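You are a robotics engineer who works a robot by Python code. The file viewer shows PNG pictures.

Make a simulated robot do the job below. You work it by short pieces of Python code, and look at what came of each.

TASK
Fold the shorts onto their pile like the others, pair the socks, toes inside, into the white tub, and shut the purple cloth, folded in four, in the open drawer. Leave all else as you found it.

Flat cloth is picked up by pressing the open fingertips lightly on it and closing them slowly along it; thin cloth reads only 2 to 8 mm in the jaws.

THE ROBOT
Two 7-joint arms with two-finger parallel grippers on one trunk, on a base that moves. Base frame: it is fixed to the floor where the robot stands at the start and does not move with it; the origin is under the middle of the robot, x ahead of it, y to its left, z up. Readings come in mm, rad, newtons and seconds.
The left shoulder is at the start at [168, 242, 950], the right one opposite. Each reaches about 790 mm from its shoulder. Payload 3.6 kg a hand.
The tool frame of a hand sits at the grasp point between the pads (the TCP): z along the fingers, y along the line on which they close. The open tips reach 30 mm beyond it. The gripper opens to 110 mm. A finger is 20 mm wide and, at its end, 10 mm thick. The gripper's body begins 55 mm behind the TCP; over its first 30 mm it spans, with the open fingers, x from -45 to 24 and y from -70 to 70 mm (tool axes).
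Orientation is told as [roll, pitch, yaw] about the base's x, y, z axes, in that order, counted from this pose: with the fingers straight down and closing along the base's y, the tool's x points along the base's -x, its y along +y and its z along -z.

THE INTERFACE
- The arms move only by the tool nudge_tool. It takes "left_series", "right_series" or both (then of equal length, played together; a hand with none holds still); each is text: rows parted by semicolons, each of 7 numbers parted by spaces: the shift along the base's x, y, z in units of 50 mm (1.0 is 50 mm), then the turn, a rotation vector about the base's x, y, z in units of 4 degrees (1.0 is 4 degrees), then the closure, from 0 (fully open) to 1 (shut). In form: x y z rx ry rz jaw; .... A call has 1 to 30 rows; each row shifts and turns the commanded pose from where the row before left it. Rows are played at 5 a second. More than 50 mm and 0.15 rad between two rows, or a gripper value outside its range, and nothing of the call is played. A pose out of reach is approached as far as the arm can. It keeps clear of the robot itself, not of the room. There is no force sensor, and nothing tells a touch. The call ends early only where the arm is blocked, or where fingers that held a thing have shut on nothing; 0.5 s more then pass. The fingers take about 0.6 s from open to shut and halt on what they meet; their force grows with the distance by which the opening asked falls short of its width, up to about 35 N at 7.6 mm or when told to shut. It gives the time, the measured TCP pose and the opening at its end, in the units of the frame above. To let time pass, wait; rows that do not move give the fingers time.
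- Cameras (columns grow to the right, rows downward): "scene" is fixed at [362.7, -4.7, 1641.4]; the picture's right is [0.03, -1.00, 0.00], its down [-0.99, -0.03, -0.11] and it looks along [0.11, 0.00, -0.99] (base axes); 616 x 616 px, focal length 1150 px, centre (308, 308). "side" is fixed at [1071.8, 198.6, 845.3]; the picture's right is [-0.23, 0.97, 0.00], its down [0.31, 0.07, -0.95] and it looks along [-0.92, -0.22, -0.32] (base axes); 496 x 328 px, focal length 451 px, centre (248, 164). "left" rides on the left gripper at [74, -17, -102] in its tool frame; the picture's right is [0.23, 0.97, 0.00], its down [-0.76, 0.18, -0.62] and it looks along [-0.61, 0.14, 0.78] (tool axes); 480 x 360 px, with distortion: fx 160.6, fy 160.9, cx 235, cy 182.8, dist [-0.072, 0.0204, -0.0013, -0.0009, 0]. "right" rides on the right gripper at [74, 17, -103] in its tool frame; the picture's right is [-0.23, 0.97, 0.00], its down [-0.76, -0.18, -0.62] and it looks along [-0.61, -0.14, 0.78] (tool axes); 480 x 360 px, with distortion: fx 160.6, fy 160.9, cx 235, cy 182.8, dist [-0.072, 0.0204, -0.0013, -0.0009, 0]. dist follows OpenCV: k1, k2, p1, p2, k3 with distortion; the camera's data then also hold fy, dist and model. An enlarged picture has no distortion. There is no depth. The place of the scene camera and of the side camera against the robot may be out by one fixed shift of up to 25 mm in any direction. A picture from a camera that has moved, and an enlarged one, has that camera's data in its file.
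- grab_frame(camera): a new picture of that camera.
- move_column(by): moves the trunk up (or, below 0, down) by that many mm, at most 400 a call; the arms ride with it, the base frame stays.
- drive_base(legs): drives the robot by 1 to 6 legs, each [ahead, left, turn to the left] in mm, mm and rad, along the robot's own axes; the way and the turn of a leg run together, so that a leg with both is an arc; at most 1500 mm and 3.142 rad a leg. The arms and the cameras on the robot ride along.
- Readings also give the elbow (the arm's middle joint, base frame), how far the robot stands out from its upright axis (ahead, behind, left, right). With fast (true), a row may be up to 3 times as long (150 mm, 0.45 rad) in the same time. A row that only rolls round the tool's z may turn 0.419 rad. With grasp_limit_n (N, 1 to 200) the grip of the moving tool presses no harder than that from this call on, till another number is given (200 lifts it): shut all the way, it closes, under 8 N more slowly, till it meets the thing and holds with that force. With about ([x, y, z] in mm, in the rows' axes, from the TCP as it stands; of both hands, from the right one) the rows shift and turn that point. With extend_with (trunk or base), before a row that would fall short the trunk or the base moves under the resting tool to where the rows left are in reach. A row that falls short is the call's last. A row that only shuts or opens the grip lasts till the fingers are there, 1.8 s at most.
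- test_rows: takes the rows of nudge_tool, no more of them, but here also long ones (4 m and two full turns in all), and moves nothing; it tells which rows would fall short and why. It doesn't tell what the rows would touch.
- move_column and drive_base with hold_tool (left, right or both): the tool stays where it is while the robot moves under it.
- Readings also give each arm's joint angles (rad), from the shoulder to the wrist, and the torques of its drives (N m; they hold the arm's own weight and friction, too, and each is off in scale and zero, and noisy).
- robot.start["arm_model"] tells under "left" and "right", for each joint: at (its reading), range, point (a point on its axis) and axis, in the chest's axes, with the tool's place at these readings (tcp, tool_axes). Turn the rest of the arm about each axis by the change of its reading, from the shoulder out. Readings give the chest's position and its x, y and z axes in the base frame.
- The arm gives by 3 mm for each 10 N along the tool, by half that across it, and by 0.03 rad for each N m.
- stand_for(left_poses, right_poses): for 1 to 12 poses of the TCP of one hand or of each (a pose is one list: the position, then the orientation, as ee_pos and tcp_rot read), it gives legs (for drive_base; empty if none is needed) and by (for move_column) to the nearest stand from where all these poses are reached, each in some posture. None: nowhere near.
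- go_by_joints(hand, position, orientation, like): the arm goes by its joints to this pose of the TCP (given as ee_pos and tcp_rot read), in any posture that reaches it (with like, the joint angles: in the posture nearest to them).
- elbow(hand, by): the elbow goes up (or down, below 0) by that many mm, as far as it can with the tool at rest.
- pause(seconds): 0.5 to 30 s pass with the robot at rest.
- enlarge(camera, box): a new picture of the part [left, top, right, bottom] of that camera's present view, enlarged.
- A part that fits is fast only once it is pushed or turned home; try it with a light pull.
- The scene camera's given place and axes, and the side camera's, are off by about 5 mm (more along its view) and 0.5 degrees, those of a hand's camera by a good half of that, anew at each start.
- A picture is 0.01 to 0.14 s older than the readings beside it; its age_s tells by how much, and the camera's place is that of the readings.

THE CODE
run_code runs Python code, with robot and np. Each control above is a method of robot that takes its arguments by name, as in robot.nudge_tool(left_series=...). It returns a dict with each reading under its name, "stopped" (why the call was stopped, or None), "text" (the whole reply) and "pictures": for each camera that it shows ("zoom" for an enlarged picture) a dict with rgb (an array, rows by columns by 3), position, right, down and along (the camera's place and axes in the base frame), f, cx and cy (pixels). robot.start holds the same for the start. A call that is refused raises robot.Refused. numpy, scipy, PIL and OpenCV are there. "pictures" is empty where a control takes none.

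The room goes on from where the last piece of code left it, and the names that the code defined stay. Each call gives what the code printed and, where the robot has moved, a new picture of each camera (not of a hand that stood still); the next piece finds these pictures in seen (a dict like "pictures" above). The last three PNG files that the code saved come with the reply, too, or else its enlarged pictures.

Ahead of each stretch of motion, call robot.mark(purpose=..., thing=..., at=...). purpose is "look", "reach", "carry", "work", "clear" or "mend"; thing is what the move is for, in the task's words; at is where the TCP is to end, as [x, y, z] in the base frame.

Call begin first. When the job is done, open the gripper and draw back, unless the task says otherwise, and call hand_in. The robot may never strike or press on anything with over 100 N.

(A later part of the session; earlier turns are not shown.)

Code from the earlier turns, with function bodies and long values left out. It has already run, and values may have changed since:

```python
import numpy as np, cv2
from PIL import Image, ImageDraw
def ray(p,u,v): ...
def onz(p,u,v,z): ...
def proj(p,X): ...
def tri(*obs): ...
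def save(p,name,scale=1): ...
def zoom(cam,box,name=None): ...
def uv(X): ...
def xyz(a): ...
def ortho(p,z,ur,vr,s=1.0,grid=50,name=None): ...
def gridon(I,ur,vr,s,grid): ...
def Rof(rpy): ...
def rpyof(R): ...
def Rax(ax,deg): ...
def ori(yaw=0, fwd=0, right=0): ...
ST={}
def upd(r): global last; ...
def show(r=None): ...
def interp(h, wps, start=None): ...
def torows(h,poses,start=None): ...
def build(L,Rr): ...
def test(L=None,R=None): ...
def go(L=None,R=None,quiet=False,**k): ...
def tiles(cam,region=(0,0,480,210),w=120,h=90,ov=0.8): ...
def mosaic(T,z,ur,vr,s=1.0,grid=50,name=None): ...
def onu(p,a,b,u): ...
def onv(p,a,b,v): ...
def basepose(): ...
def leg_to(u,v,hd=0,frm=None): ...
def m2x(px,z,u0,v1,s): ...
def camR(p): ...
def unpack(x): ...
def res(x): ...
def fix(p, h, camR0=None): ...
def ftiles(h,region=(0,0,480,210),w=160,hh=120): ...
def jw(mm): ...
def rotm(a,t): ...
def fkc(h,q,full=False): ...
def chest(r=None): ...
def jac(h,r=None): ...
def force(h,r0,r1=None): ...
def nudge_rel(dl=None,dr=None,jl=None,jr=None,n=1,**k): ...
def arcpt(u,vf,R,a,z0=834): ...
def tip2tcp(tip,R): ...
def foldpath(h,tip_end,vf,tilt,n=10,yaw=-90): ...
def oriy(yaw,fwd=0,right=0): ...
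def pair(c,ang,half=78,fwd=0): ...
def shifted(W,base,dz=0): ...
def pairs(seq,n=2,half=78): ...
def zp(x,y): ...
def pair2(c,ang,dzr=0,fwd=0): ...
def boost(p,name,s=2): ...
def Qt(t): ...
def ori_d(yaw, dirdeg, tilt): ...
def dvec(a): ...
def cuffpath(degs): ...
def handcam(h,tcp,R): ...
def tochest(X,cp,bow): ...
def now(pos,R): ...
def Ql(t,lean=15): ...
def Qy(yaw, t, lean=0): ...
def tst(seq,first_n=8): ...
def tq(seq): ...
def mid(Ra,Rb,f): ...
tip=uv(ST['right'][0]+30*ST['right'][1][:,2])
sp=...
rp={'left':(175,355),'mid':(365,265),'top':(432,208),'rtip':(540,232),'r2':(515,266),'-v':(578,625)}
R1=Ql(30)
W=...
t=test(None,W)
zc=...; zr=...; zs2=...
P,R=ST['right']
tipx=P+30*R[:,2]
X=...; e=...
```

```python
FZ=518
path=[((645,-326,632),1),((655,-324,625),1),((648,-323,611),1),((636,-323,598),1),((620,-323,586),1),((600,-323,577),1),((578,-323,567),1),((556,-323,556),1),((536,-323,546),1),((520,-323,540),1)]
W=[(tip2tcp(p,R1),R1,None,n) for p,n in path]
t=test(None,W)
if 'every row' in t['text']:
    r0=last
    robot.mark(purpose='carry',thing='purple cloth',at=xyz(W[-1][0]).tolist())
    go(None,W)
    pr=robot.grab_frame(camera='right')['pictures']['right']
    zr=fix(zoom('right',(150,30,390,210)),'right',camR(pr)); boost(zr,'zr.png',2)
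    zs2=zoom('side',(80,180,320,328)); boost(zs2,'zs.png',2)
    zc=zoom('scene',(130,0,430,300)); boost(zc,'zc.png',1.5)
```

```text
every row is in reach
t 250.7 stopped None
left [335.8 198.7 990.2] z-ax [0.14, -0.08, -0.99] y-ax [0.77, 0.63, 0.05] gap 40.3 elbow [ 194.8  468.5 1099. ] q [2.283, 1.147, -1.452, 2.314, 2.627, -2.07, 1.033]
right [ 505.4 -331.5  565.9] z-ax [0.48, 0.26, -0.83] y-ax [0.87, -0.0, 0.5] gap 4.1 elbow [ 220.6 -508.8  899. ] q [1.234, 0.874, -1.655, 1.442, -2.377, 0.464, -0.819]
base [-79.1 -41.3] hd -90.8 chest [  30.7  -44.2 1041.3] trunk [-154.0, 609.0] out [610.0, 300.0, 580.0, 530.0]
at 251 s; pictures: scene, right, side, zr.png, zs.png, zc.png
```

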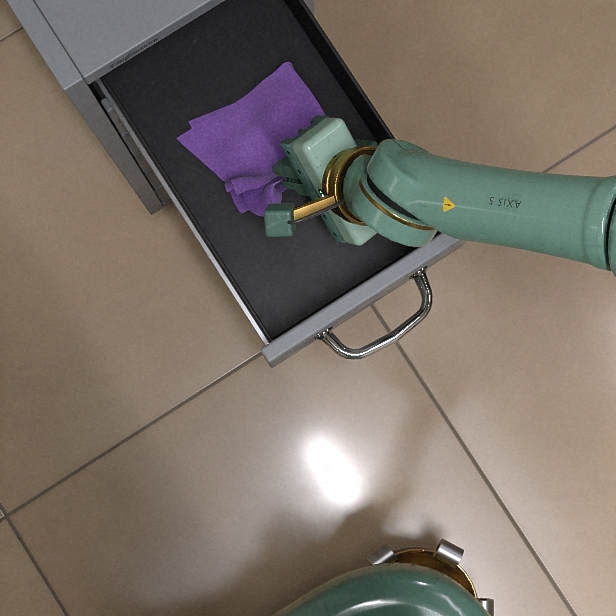

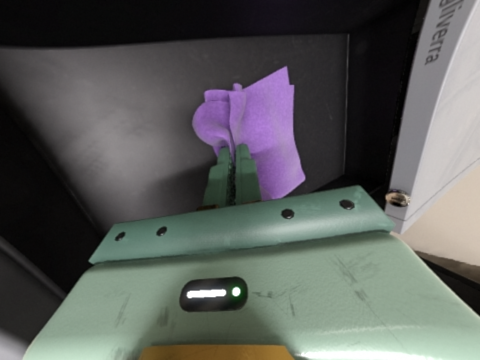

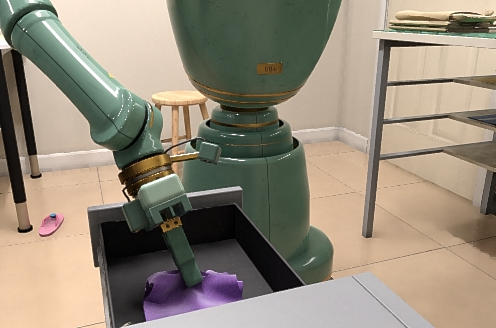

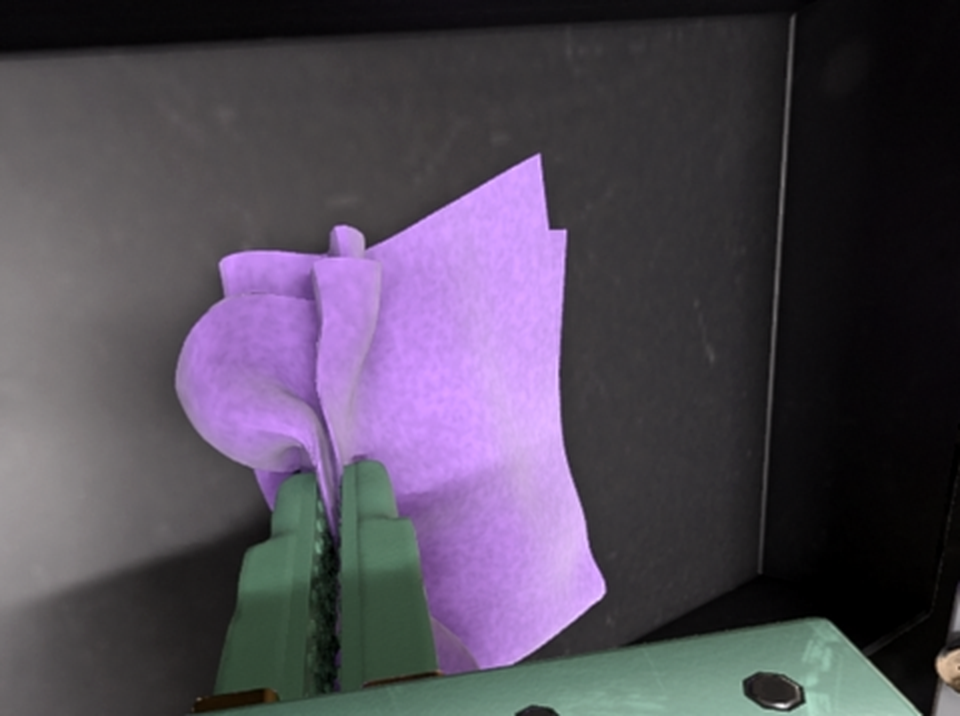

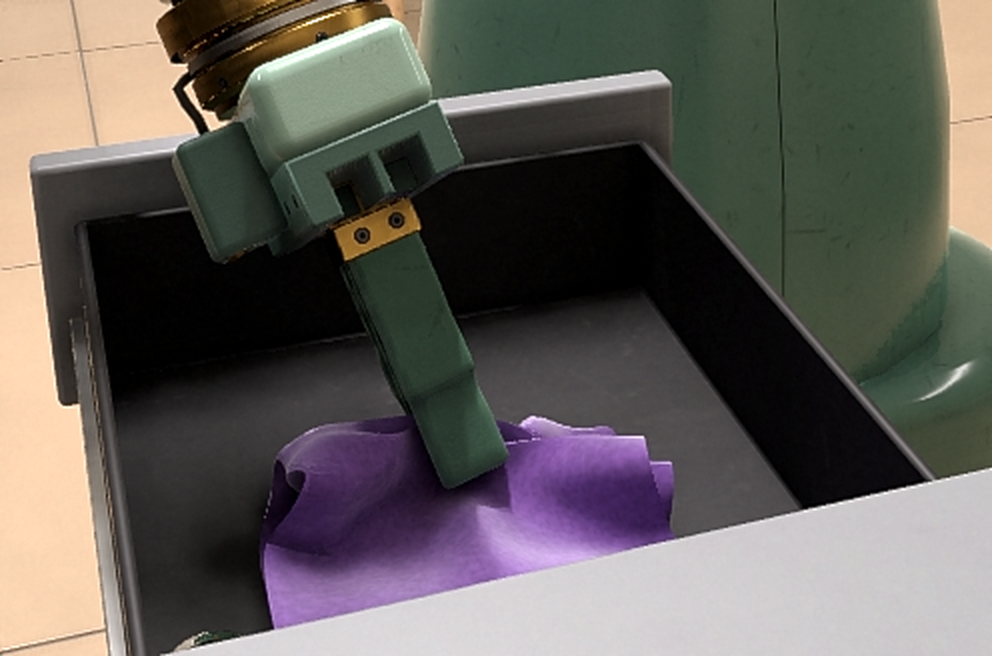

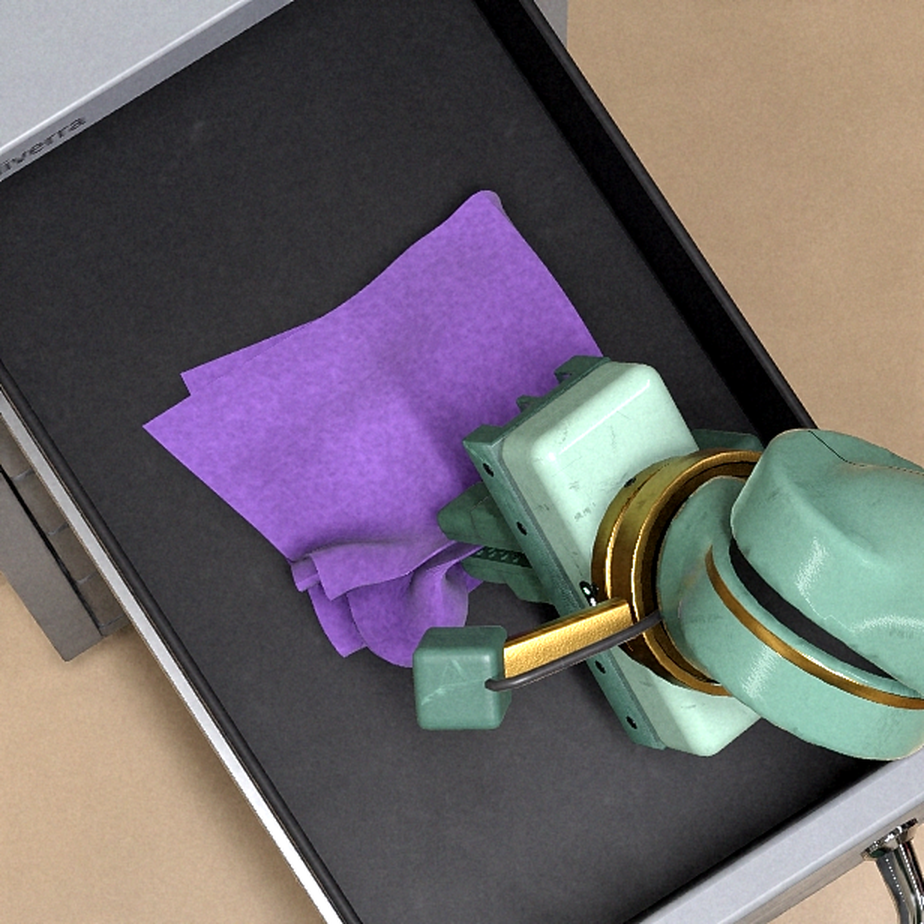

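```python
for nm,xy in [('top +v corner',(181,375)),('2nd +v corner',(143,427)),('-v corner',(488,190)),('pleat',(293,565)),('bulge',(400,667)),('under',(345,655))]:
    print(nm,uv(onz(zc,xy[0]/1.5,xy[1]/1.5,510)))
Ra,Rb,Rc_=Ql(28),Ql(18),Ql(12,10)
W=[(tip2tcp((514,-323,534),R1),R1,None,1),
   (tip2tcp((512,-323,533),R1),R1,jw(14),2),
   (tip2tcp((502,-323,533),Ql(24)),Ql(24),jw(14),2),
   (tip2tcp((490,-323,534),Ql(16)),Ql(16),jw(14),2),
   (tip2tcp((480,-323,540),Ql(10)),Ql(10),jw(14),2),
   (tip2tcp((470,-326,580),Ql(10)),Ql(10),jw(14),2),
   (tip2tcp((430,-335,640),Ql(10,12)),Ql(10,12),jw(14),2),
   (tip2tcp((385,-345,670),Ql(12,10)),Ql(12,10),jw(14),2)]
# clearance of the gripper body from the front panel along the way
for p,R,j,n in W:
    c=[uv(xyz(p)+R@np.array([x,y,z])) for x in(-45,24) for y in(-70,) for z in(-55,-85)]
    print([np.round(q).tolist() for q in c])
t=test(None,W)
```

```text
top +v corner [ 625.3 -275.4  510. ]
2nd +v corner [ 617.3 -255.8  510. ]
-v corner [ 623.9 -393.6  510. ]
pleat [ 552.  -272.6  510. ]
bulge [ 504.8 -284.   510. ]
under [ 517.7 -271.   510. ]
[[418.0, -388.0, 560.0], [404.0, -396.0, 585.0], [409.0, -322.0, 575.0], [395.0, -330.0, 601.0]]
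[[416.0, -388.0, 559.0], [402.0, -396.0, 584.0], [407.0, -322.0, 574.0], [393.0, -330.0, 600.0]]
[[409.0, -388.0, 569.0], [398.0, -396.0, 595.0], [402.0, -322.0, 585.0], [390.0, -330.0, 612.0]]
[[403.0, -388.0, 582.0], [395.0, -396.0, 610.0], [398.0, -322.0, 600.0], [390.0, -330.0, 627.0]]
[[399.0, -388.0, 597.0], [394.0, -396.0, 626.0], [396.0, -322.0, 615.0], [391.0, -330.0, 643.0]]
[[389.0, -391.0, 637.0], [384.0, -399.0, 666.0], [386.0, -325.0, 655.0], [381.0, -333.0, 683.0]]
[[348.0, -397.0, 701.0], [343.0, -403.0, 729.0], [346.0, -329.0, 715.0], [341.0, -335.0, 744.0]]
[[301.0, -404.0, 730.0], [295.0, -409.0, 759.0], [298.0, -336.0, 741.0], [292.0, -341.0, 770.0]]
every row is in reach
at 251 s; pictures: scene, side
```

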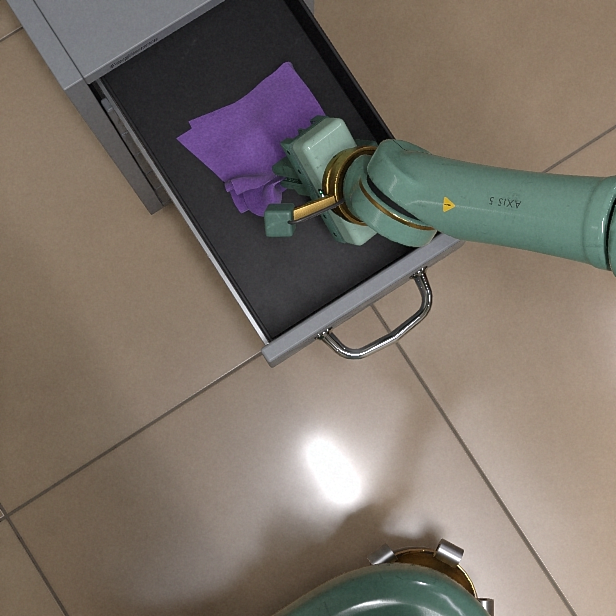

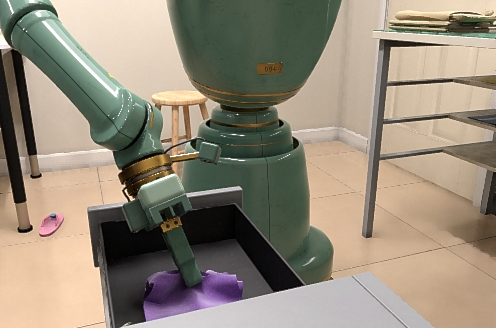

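```python
W=[(tip2tcp((514,-323,537),R1),R1,None,1),
   (tip2tcp((512,-323,537),R1),R1,jw(22),2),
   (tip2tcp((502,-323,540),Ql(26)),Ql(26),jw(24),2),
   (tip2tcp((490,-324,546),Ql(20)),Ql(20),jw(24),1),
   (tip2tcp((478,-325,560),Ql(16)),Ql(16),jw(24),1),
   (tip2tcp((462,-328,595),Ql(14)),Ql(14),jw(24),1),
   (tip2tcp((425,-335,640),Ql(13,12)),Ql(13,12),jw(24),2),
   (tip2tcp((385,-340,665),Ql(13,10)),Ql(13,10),jw(24),2)]
for p,R,j,n in W:
    c=[uv(xyz(p)+R@np.array([x,y,z])) for x in(-45,24) for y in(-70,) for z in(-55,-85)]
    print([np.round(q).tolist() for q in c])
t=test(None,W)
if 'every row' in t['text']:
    robot.mark(purpose='clear',thing='purple cloth',at=xyz(W[-1][0]).tolist())
    go(None,W)
    pr=robot.grab_frame(camera='right')['pictures']['right']
    zr=fix(zoom('right',(230,60,400,190)),'right',camR(pr)); boost(zr,'zr.png',2)
    zs2=zoom('side',(120,240,280,328)); boost(zs2,'zs.png',2)
    zc=zoom('scene',(160,40,400,280)); boost(zc,'zc.png',1.5)
```

```text
[[418.0, -388.0, 563.0], [404.0, -396.0, 588.0], [409.0, -322.0, 578.0], [395.0, -330.0, 604.0]]
[[416.0, -388.0, 563.0], [402.0, -396.0, 588.0], [407.0, -322.0, 578.0], [393.0, -330.0, 604.0]]
[[408.0, -388.0, 573.0], [395.0, -396.0, 599.0], [400.0, -322.0, 589.0], [388.0, -330.0, 615.0]]
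[[400.0, -389.0, 588.0], [390.0, -397.0, 615.0], [394.0, -323.0, 605.0], [384.0, -331.0, 632.0]]
[[391.0, -390.0, 608.0], [383.0, -398.0, 636.0], [386.0, -324.0, 626.0], [378.0, -332.0, 653.0]]
[[377.0, -393.0, 646.0], [370.0, -401.0, 675.0], [373.0, -327.0, 664.0], [366.0, -335.0, 692.0]]
[[340.0, -397.0, 696.0], [334.0, -403.0, 725.0], [337.0, -329.0, 710.0], [330.0, -335.0, 739.0]]
[[300.0, -399.0, 723.0], [293.0, -404.0, 752.0], [297.0, -331.0, 735.0], [290.0, -336.0, 764.0]]
every row is in reach
t 258.5 stopped None
left [335.8 198.7 990.1] z-ax [0.14, -0.08, -0.99] y-ax [0.77, 0.63, 0.05] gap 40.3 elbow [ 194.8  468.5 1099. ] q [2.285, 1.147, -1.452, 2.314, 2.628, -2.072, 1.033]
right [ 378.3 -344.   693.9] z-ax [0.22, 0.17, -0.96] y-ax [0.97, -0.0, 0.23] gap 22.3 elbow [ 159.7 -575.1  994.1] q [1.602, 1.258, -1.827, 2.133, -2.335, 1.065, -0.873]
base [-79.1 -41.3] hd -90.8 chest [  30.7  -44.2 1041.1] trunk [-154.0, 609.0] out [500.0, 300.0, 580.0, 600.0]
at 258 s; pictures: scene, right, side, zr.png, zs.png, zc.png
```

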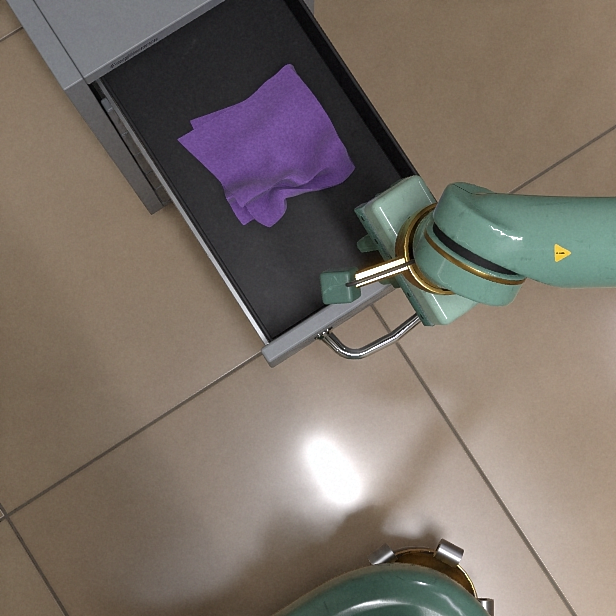

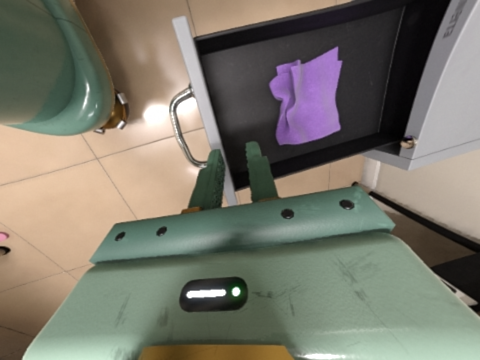

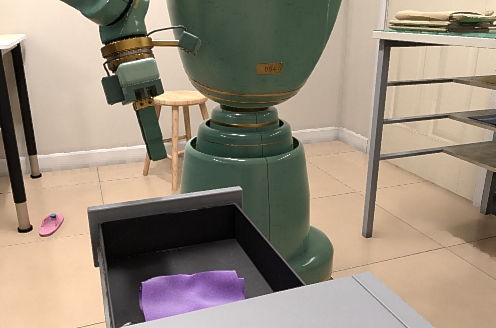

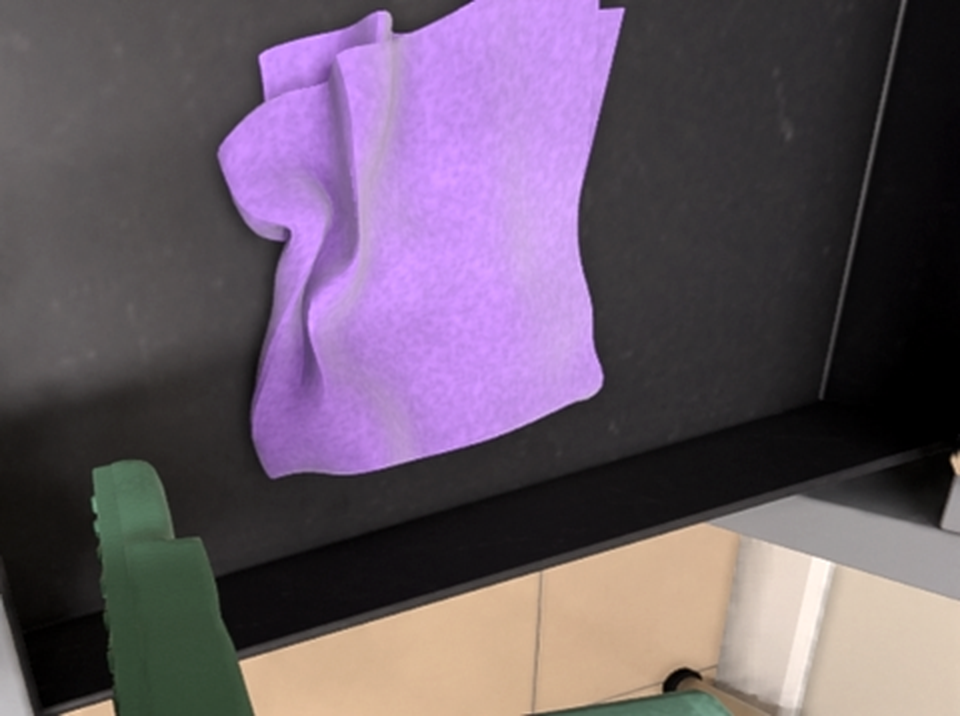

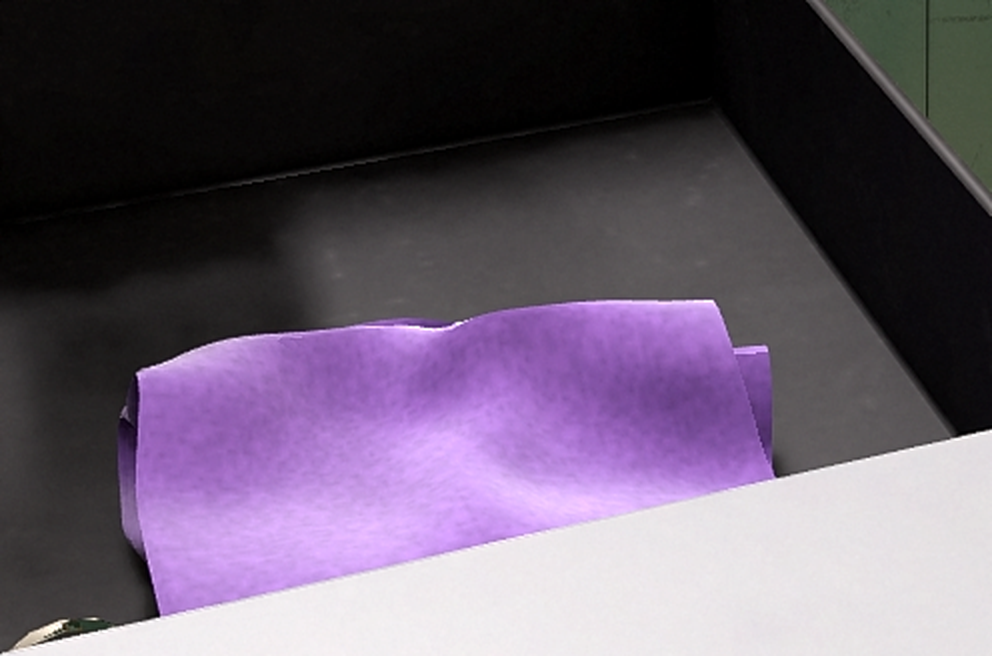

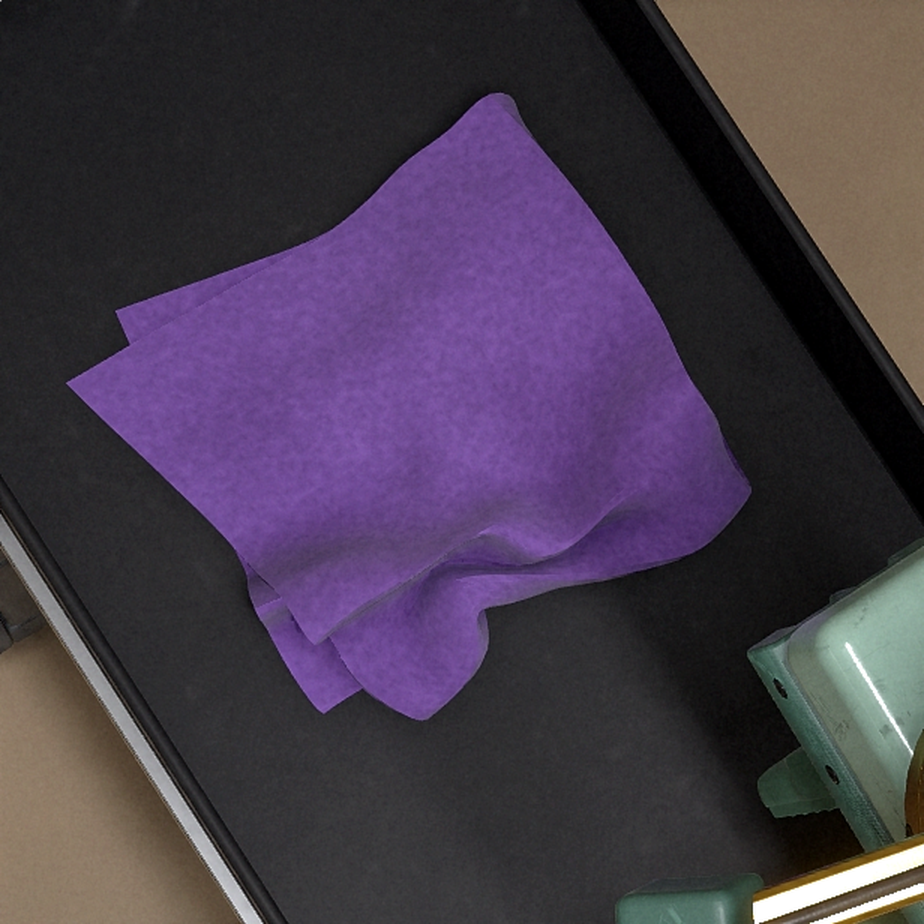

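```python
base=robot.grab_frame(camera='right')['pictures']['right']
TR=[fix(zoom('right',b),'right',camR(base)) for b in [(262,38,352,105),(262,85,352,152)]]
TS=[zoom('scene',b) for b in [(170,55,365,250)]]
TS2=[zoom('scene',b) for b in [(170,55,275,160),(260,55,365,160),(170,135,275,240),(260,135,365,240)]]
a=mosaic(TR,520,(480,650),(-420,-235),4,25,'mr.png')
b=mosaic(TS2,508,(484,654),(-426,-241),4,25,'ms.png')
```

```text
at 258 s; pictures: mr.png, ms.png
```

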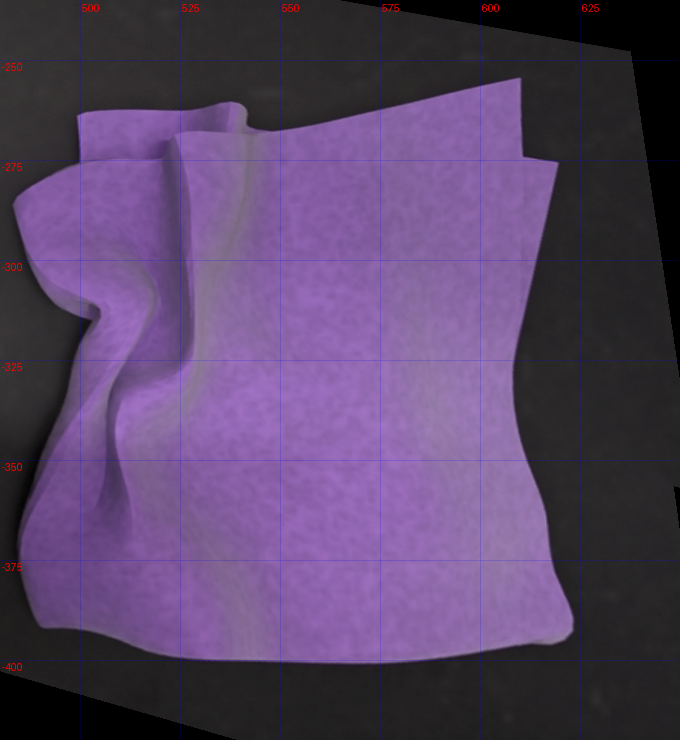

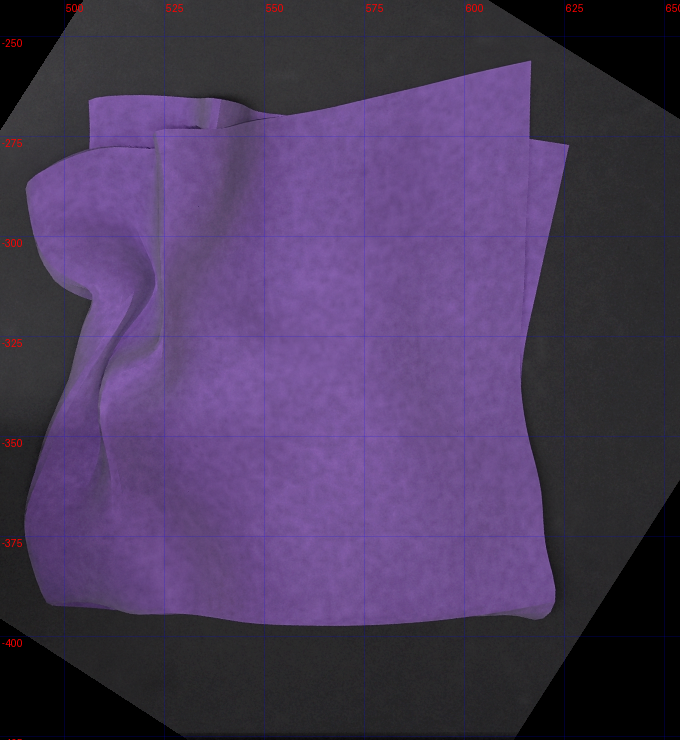

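```python
from scipy import ndimage as ndi
def hp(im):
    g=im.astype(float).mean(2);g=np.log(g+1);return ndi.gaussian_filter(g,1.5)-ndi.gaussian_filter(g,7)
def sweep(off,hs,win=14):
    S=[]
    for h in hs:
        A=hp(mosaic(TR,520+h,(480,650),(-420,-235),3))
        B=hp(mosaic(TS2,508+h,(480+off[0],650+off[0]),(-420+off[1],-235+off[1]),3))
        n=min(A.shape[0],B.shape[0]);m=min(A.shape[1],B.shape[1]);A=np.clip(A[:n,:m],-.03,.03);B=np.clip(B[:n,:m],-.03,.03)
        f=lambda x: ndi.gaussian_filter(x,win)
        S.append(f(A*B)/np.sqrt(f(A*A)*f(B*B)+1e-12))
    return np.array(S)
hs=np.arange(-6,34,1.0)
best=None
for dv in (-3,-2,-1,0,1):
    S=sweep((2.7,dv),hs[::2]);sc_=S.max(0)[130:450,180:370].mean();print(dv,round(sc_,3))
    if best is None or sc_>best[0]: best=(sc_,dv)
S=sweep((2.7,best[1]),hs,10);H=hs[S.argmax(0)];C=S.max(0)
import matplotlib;matplotlib.use('Agg');import matplotlib.pyplot as plt
plt.figure(figsize=(9,9));plt.imshow(np.where(C>0.35,H,np.nan),extent=(480,650,-420,-235),cmap='turbo');plt.colorbar();plt.savefig('h.png',dpi=90);plt.close()
```

```text
-3 0.317
-2 0.473
-1 0.505
0 0.405
1 0.237
Traceback (most recent call last):
  File "code108", line 19, in <module>
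    import matplotlib;matplotlib.use('Agg');import matplotlib.pyplot as plt
    ^^^^^^^^^^^^^^^^^
ModuleNotFoundError: No module named 'matplotlib'
at 258 s; pictures: none, as the robot has not moved
```

```python
def hshow(H,C,ur,vr,s,name,lo=-4,hi=26,thr=0.35):
    im=cv2.applyColorMap((np.clip((H-lo)/(hi-lo),0,1)*255).astype(np.uint8),cv2.COLORMAP_TURBO)[...,::-1].copy();im[C<thr]=0
    I=Image.fromarray(im).resize((im.shape[1]*2,im.shape[0]*2));gridon(I,ur,vr,s*2,25);I.save(name)
hshow(H,C,(480,650),(-420,-235),3,'h.png')
print('u   ',list(range(495,630,10)))
for v in range(-265,-400,-12):
    print(v,[int(H[int((-235-v)*3),int((u-480)*3)]) if C[int((-235-v)*3),int((u-480)*3)]>0.35 else None for u in range(495,630,10)])
```

```text
u    [495, 505, 515, 525, 535, 545, 555, 565, 575, 585, 595, 605, 615, 625]
-265 [None, 13, 8, 21, None, 33, 33, 33, 32, 16, 6, -5, -6, 7]
-277 [29, 19, 12, None, None, None, None, None, None, None, None, 32, -5, -6]
-289 [-6, 14, 13, 13, 7, None, -4, None, -2, -3, None, 33, -5, -6]
-301 [-6, 29, 25, None, 3, -2, 29, 0, 1, -1, -3, -4, -6, -6]
-313 [-6, 7, 30, None, 4, 0, 1, 4, 4, 0, -2, -4, -6, -6]
-325 [-3, 8, 8, None, 6, 6, 6, 7, 7, 2, -2, -4, -6, -6]
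-337 [-6, 8, 9, 5, 3, 5, 8, 9, 8, 5, -1, -4, -5, None]
-349 [-6, 9, None, 2, 2, 3, 5, 8, 9, 7, 3, -2, -3, None]
-361 [-6, 12, 11, 4, 3, 4, 7, 8, 11, 10, 7, 3, 0, 0]
-373 [-6, None, 16, None, None, 6, 8, 10, 11, 10, 8, None, 1, 20]
-385 [9, 30, 32, 30, 25, 22, 25, 24, 18, 16, 14, 12, 4, 32]
-397 [20, 14, 23, 33, 24, 22, 21, 20, 18, 15, 14, 10, 6, None]
at 258 s; pictures: h.png
```

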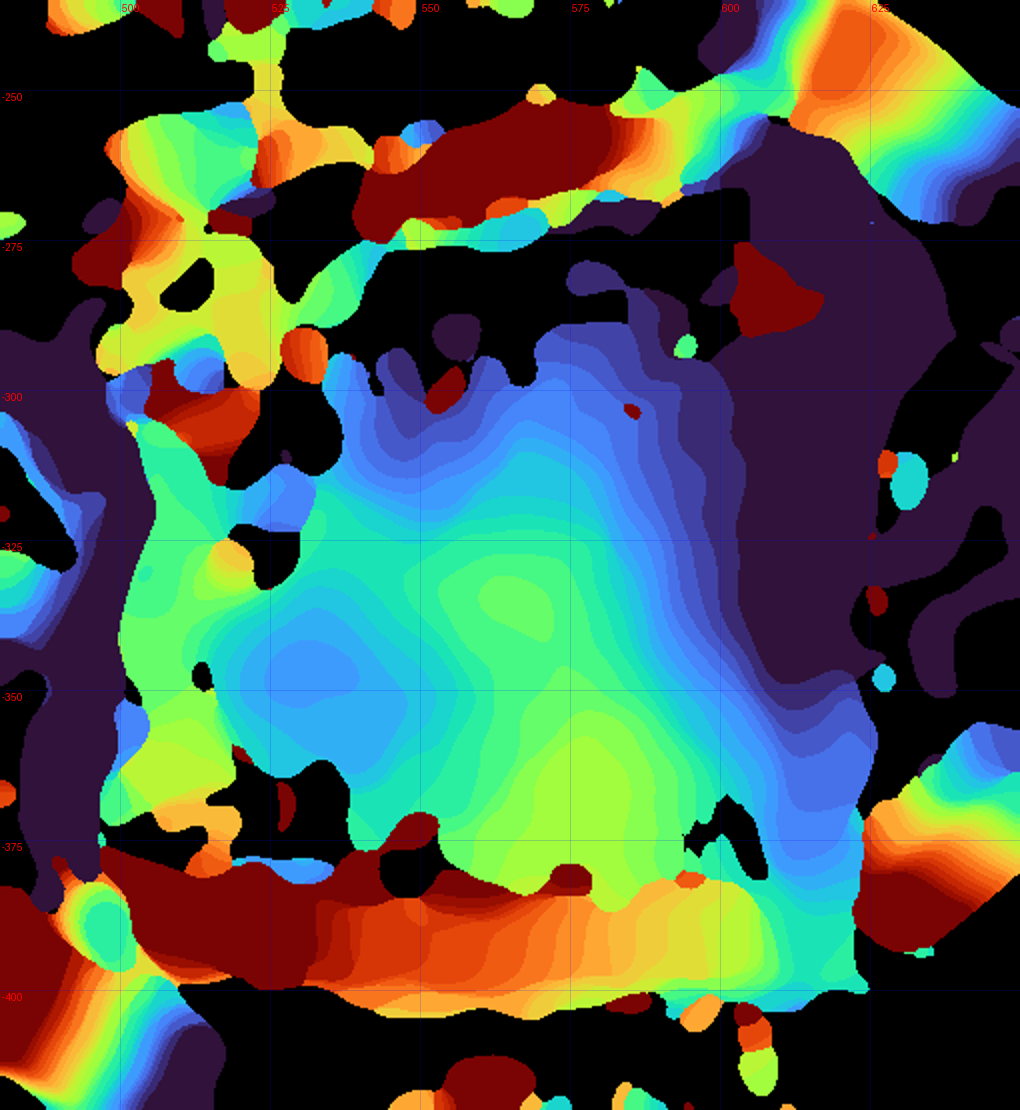

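```python
P,R=ST['right']
pf=fix(base,'right')
def tool_on_x(p,a,b,x):
    o,d=ray(p,a,b);o=R.T@(o-P);d=R.T@d;return o+d*(x-o[0])/d[0]
for a,b in [(115,224),(358,186),(90,262),(394,226)]: print((a,b),tool_on_x(pf,a,b,24))
zz=zoom('scene',(330,160,480,340));boost(zz,'zz.png',1.5)
TR0=TR;base0=base
zk=fix(zoom('right',(340,0,460,180)),'right',camR(base));boost(zk,'zk.png',2)
Rv=ori(-180)
W=[(tip2tcp((480,-332,640),Ql(6,5)),Ql(6,5),jw(32),3),(tip2tcp((575,-326,585),Rv),Rv,jw(32),3),(tip2tcp((604,-324,548),Rv),Rv,jw(32),2),
   (tip2tcp((606,-324,516),Rv),Rv,jw(32),2),(tip2tcp((560,-324,650),Rv),Rv,jw(32),4),(tip2tcp((430,-324,800),Rv),Rv,jw(32),5),(tip2tcp((670,-324,655),Ql(10,0)),Ql(10,0),jw(32),6),(tip2tcp((515,-324,535),Ql(30,0)),Ql(30,0),jw(32),5)]
t=test(None,W)
```

```text
(115, 224) [ 24.  -53.6 -56.2]
(358, 186) [ 24.   52.3 -57.1]
(90, 262) [ 24.  -53.1 -74.4]
(394, 226) [ 24.   52.2 -75.1]
right hand would fall short: row 8, 9, 10 (row 8: the arm is stretched; short by 18.0 mm and 0.0 rad; another posture of the arm reaches the last pose; with extend_with the robot looks for a place from which the rows are in reach)
at 258 s; pictures: scene, side, zz.png, zk.png
```

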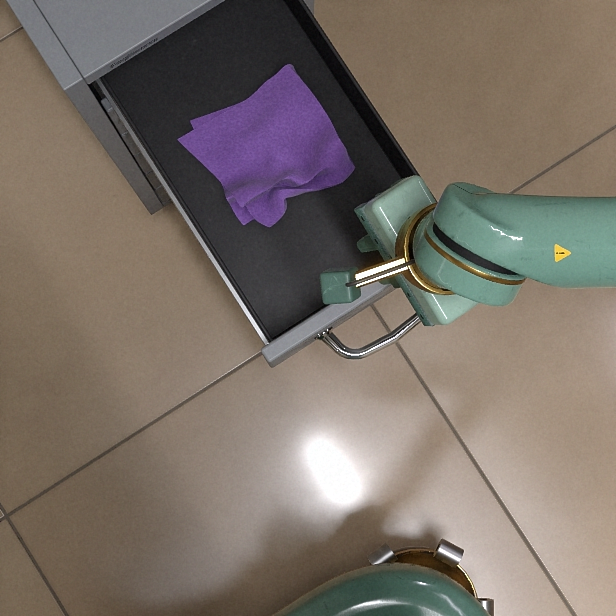

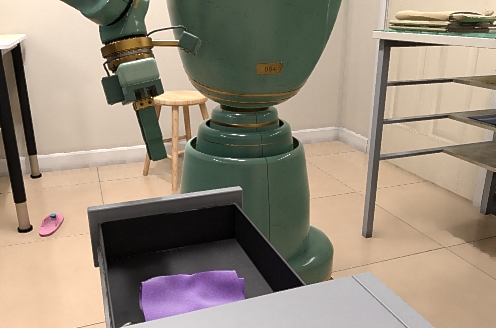

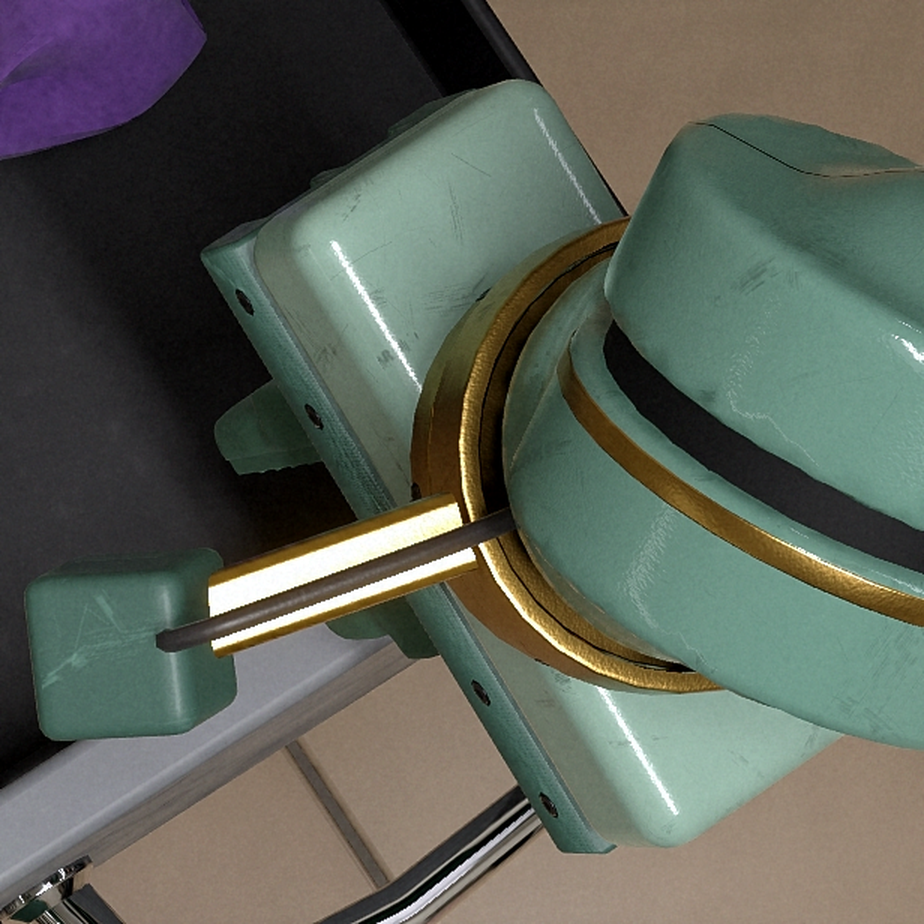

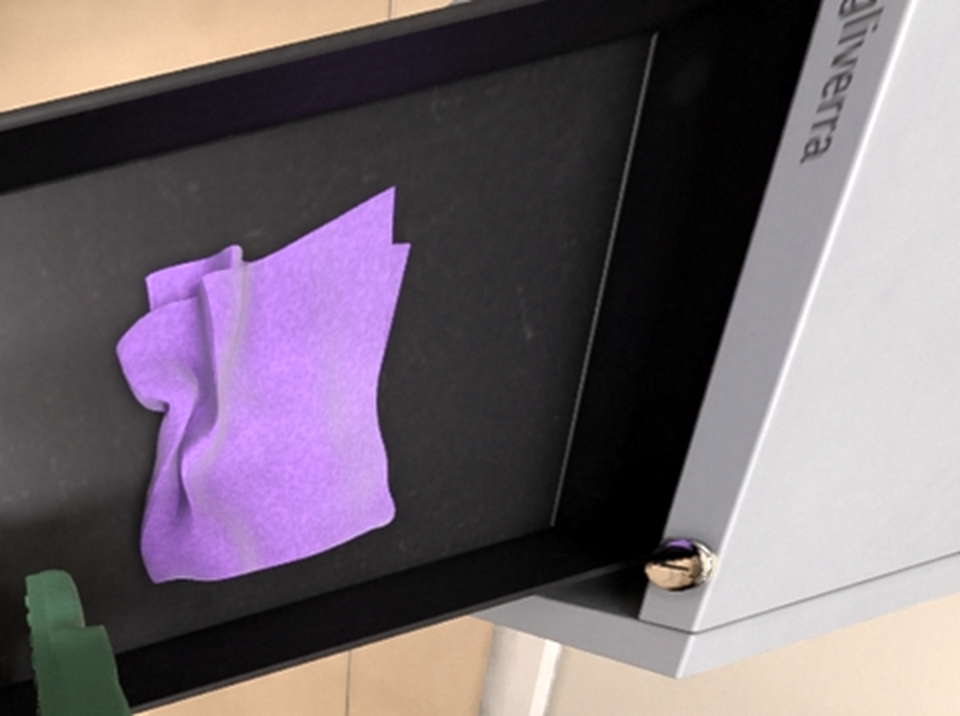

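```python
W=[(tip2tcp((470,-333,650),Ql(7,6)),Ql(7,6),jw(32),3),(tip2tcp((560,-326,626),Ql(2,2)),Ql(2,2),jw(32),2),(tip2tcp((603,-324,615),Rv),Rv,jw(32),2)]
t=test(None,W)
if 'every row' in t['text']:
    robot.mark(purpose='mend',thing='purple cloth',at=xyz(tip2tcp((603,-324,548),Rv)).tolist())
    go(None,W,quiet=True)
    upd(robot.move_column(by=-67));show()
    pr=robot.grab_frame(camera='right')['pictures']['right']
    zr=fix(zoom('right',(120,10,360,190)),'right',camR(pr)); boost(zr,'zr.png',2)
```

```text
every row is in reach
t 261.8 stopped None
left [334.7 199.1 924.3] z-ax [0.14, -0.09, -0.99] y-ax [0.77, 0.63, 0.06] gap 40.3 elbow [ 215.2  475.3 1024. ] q [2.347, 1.19, -1.344, 2.414, 2.714, -2.119, 1.133]
right [ 602.7 -324.6  579.1] z-ax [-0.0, -0.0, -1.0] y-ax [1.0, 0.0, -0.0] gap 32.2 elbow [ 355.  -411.3  891. ] q [1.744, 0.49, -1.862, 0.934, -1.874, 1.332, -1.499]
base [-79.2 -41.2] hd -90.8 chest [ 62.1 -44.7 973.9] trunk [-87.0, 676.0] out [740.0, 300.0, 580.0, 440.0]
at 262 s; pictures: scene, right, left, side, zr.png
```

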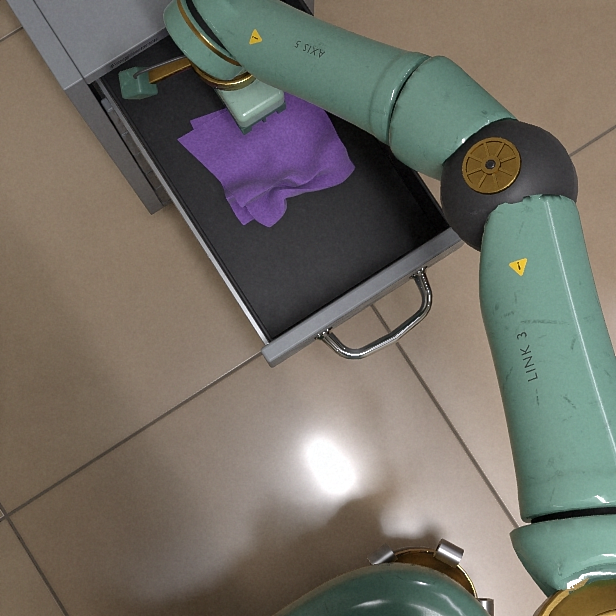

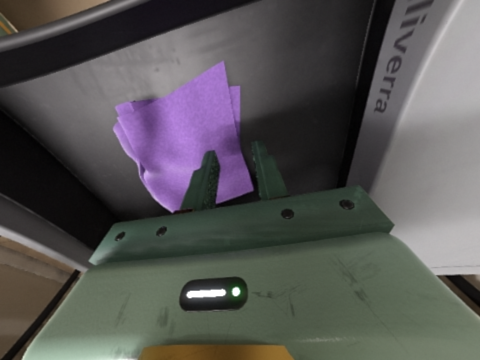

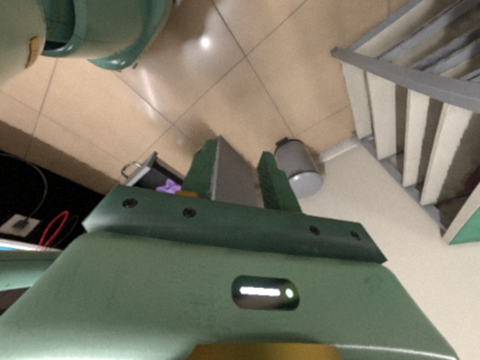

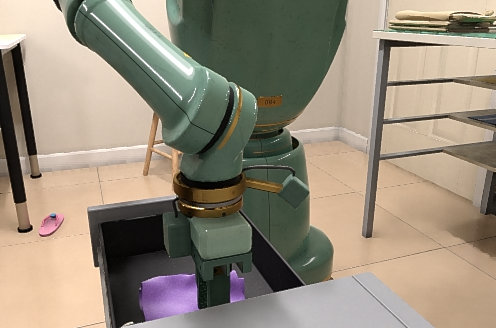

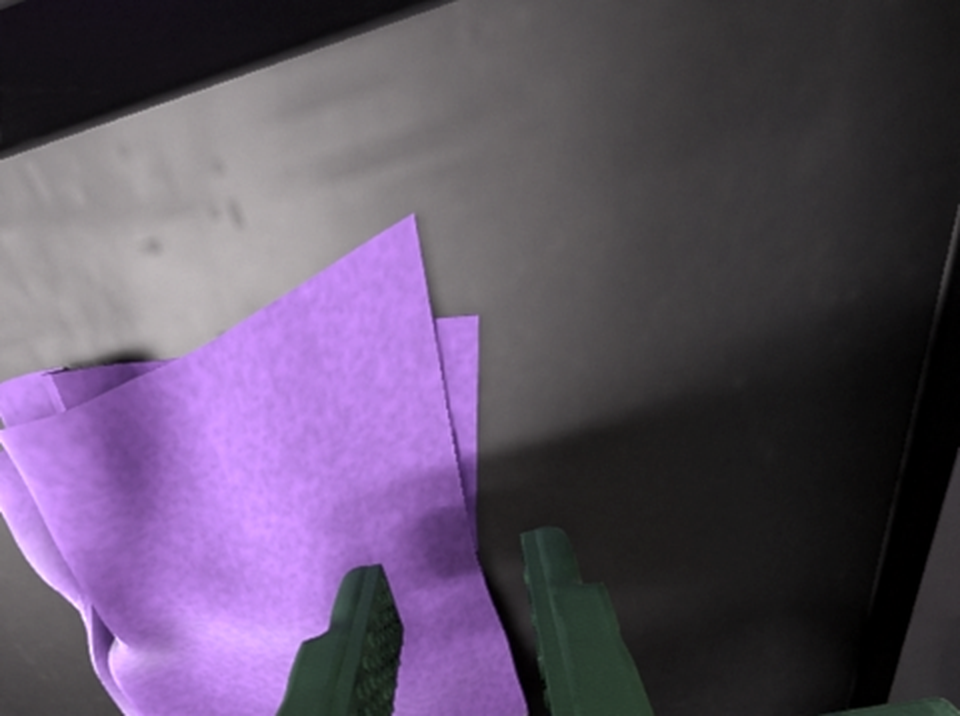

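```python
for nm,a,b in [('A',(394,187),(414,213)),('B',(409,243),(478,315))]:
    X,e=tri((zk,a[0]/2,a[1]/2),(zr,b[0]/2,b[1]/2));print(nm,uv(X),e)
for z in (516,519):
    print(z,[uv(onz(zr,x/2,y/2,z)).round(0).tolist() for x,y in [(478,315),(476,540),(490,600),(525,700),(222,333),(955,240),(870,600)]])
T1=ftiles('right',(100,40,300,220),110,85)
_=mosaic(T1,518,(480,650),(-420,-235),4,25,'mr.png')
```

```text
A [ 609.4 -253.7  520.7] [0.9, 0.9]
B [ 618.7 -274.5  520.3] [0.8, 0.8]
516 [[618.0, -274.0, 516.0], [606.0, -329.0, 516.0], [606.0, -350.0, 516.0], [611.0, -393.0, 516.0], [558.0, -264.0, 516.0], [723.0, -284.0, 516.0], [722.0, -377.0, 516.0]]
519 [[618.0, -274.0, 519.0], [607.0, -328.0, 519.0], [607.0, -348.0, 519.0], [611.0, -390.0, 519.0], [560.0, -264.0, 519.0], [721.0, -283.0, 519.0], [720.0, -374.0, 519.0]]
at 262 s; pictures: mr.png
```

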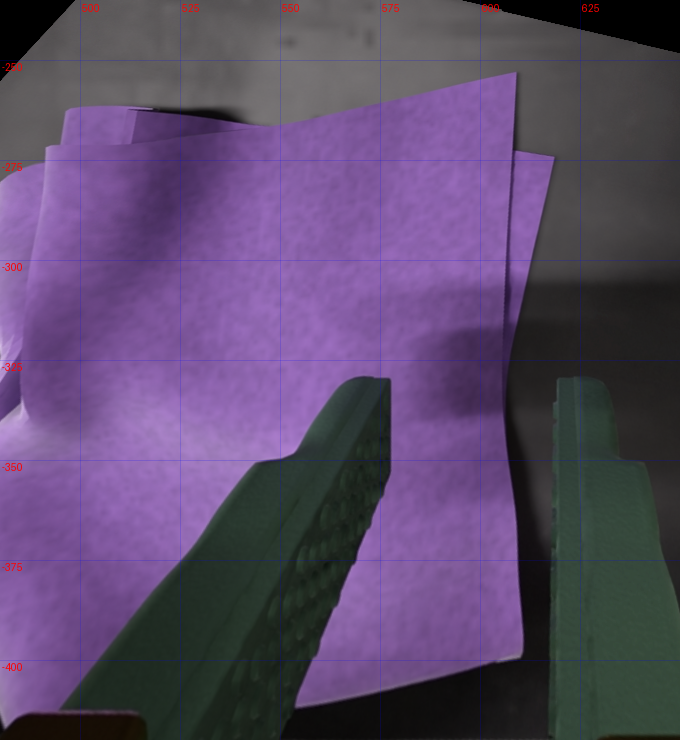

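```python
r0=last
robot.mark(purpose='mend',thing='purple cloth',at=xyz(tip2tcp((601,-326,518),Rv)).tolist())
W=[(tip2tcp((601,-326,528),Rv),Rv,jw(30),2),(tip2tcp((601,-326,518),Rv),Rv,jw(30),2)]
t=test(None,W)
if 'every row' in t['text']:
    go(None,W);print(force('right',r0))
    pr=robot.grab_frame(camera='right')['pictures']['right']
    zr=fix(zoom('right',(170,100,300,200)),'right',camR(pr)); boost(zr,'zr.png',2)
```

```text
every row is in reach
t 262.9 stopped None
left [334.9 199.2 923.8] z-ax [0.14, -0.09, -0.99] y-ax [0.78, 0.63, 0.05] gap 40.3 elbow [ 216.   474.8 1024. ] q [2.344, 1.19, -1.346, 2.414, 2.712, -2.117, 1.131]
right [ 602.  -326.   550.7] z-ax [-0.0, -0.0, -1.0] y-ax [1.0, 0.0, -0.0] gap 29.4 elbow [ 355.1 -398.5  871.9] q [1.677, 0.445, -1.848, 0.829, -1.857, 1.29, -1.541]
base [-79.2 -41.2] hd -90.8 chest [ 61.9 -44.4 974. ] trunk [-87.0, 676.0] out [740.0, 300.0, 580.0, 420.0]
[-0.8  0.1  6.3]
at 263 s; pictures: scene, right, side, zr.png
```

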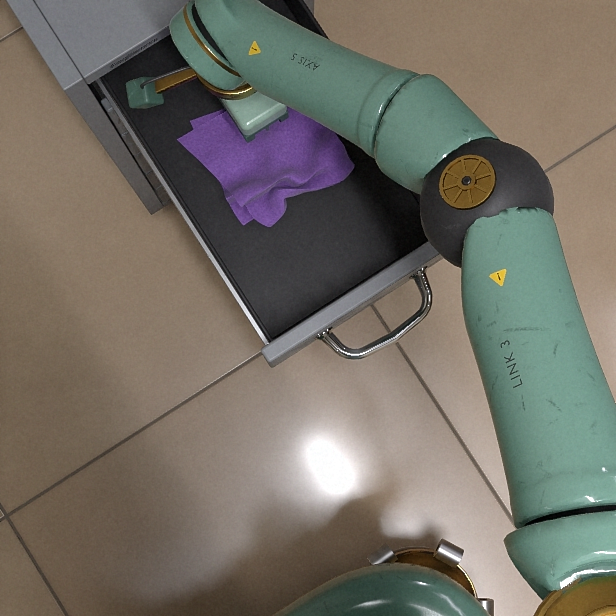

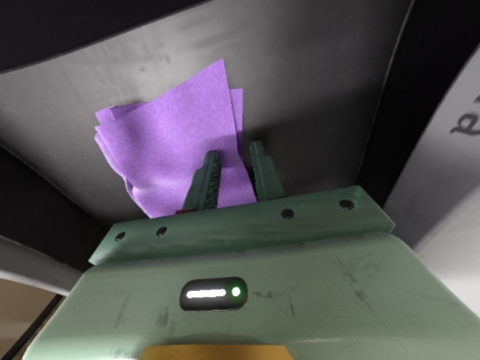

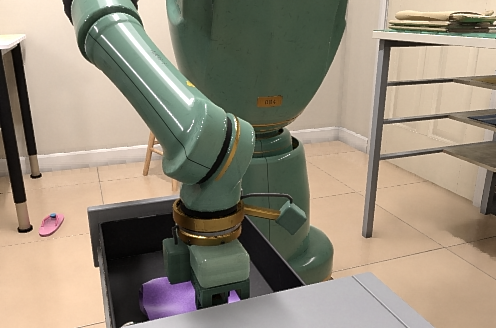

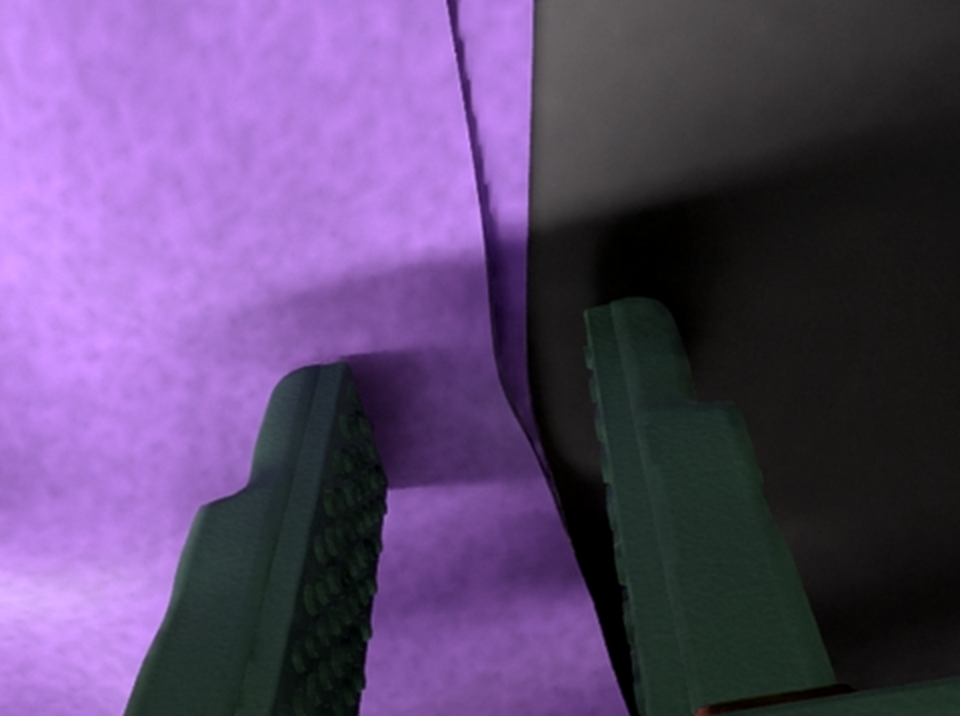

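```python
robot.mark(purpose='mend',thing='purple cloth',at=xyz(tip2tcp((580,-326,590),Rv)).tolist())
p=tip2tcp((602,-326,518.5),Rv)
W=[(p,Rv,1.0,6),(p,Rv,1.0,1),(tip2tcp((599,-326,540),Rv),Rv,1.0,2),(tip2tcp((580,-326,590),Rv),Rv,1.0,3)]
go(None,W)
pr=robot.grab_frame(camera='right')['pictures']['right']
zr=fix(zoom('right',(130,50,330,200)),'right',camR(pr)); boost(zr,'zr.png',2)
zs2=zoom('side',(100,220,280,328)); boost(zs2,'zs.png',2)
```

```text
t 265.9 stopped None
left [336.  199.2 923.4] z-ax [0.14, -0.08, -0.99] y-ax [0.77, 0.63, 0.05] gap 40.3 elbow [ 216.   474.7 1023. ] q [2.346, 1.19, -1.346, 2.412, 2.714, -2.119, 1.133]
right [ 579.9 -326.6  615.9] z-ax [0.0, -0.0, -1.0] y-ax [1.0, -0.01, 0.0] gap 2.7 elbow [ 342.5 -449.   919.9] q [1.84, 0.625, -1.883, 1.211, -1.932, 1.372, -1.363]
base [-79.2 -41.2] hd -90.8 chest [ 63.  -44.3 973.6] trunk [-87.0, 676.0] out [720.0, 300.0, 580.0, 480.0]
at 266 s; pictures: scene, right, side, zr.png, zs.png
```

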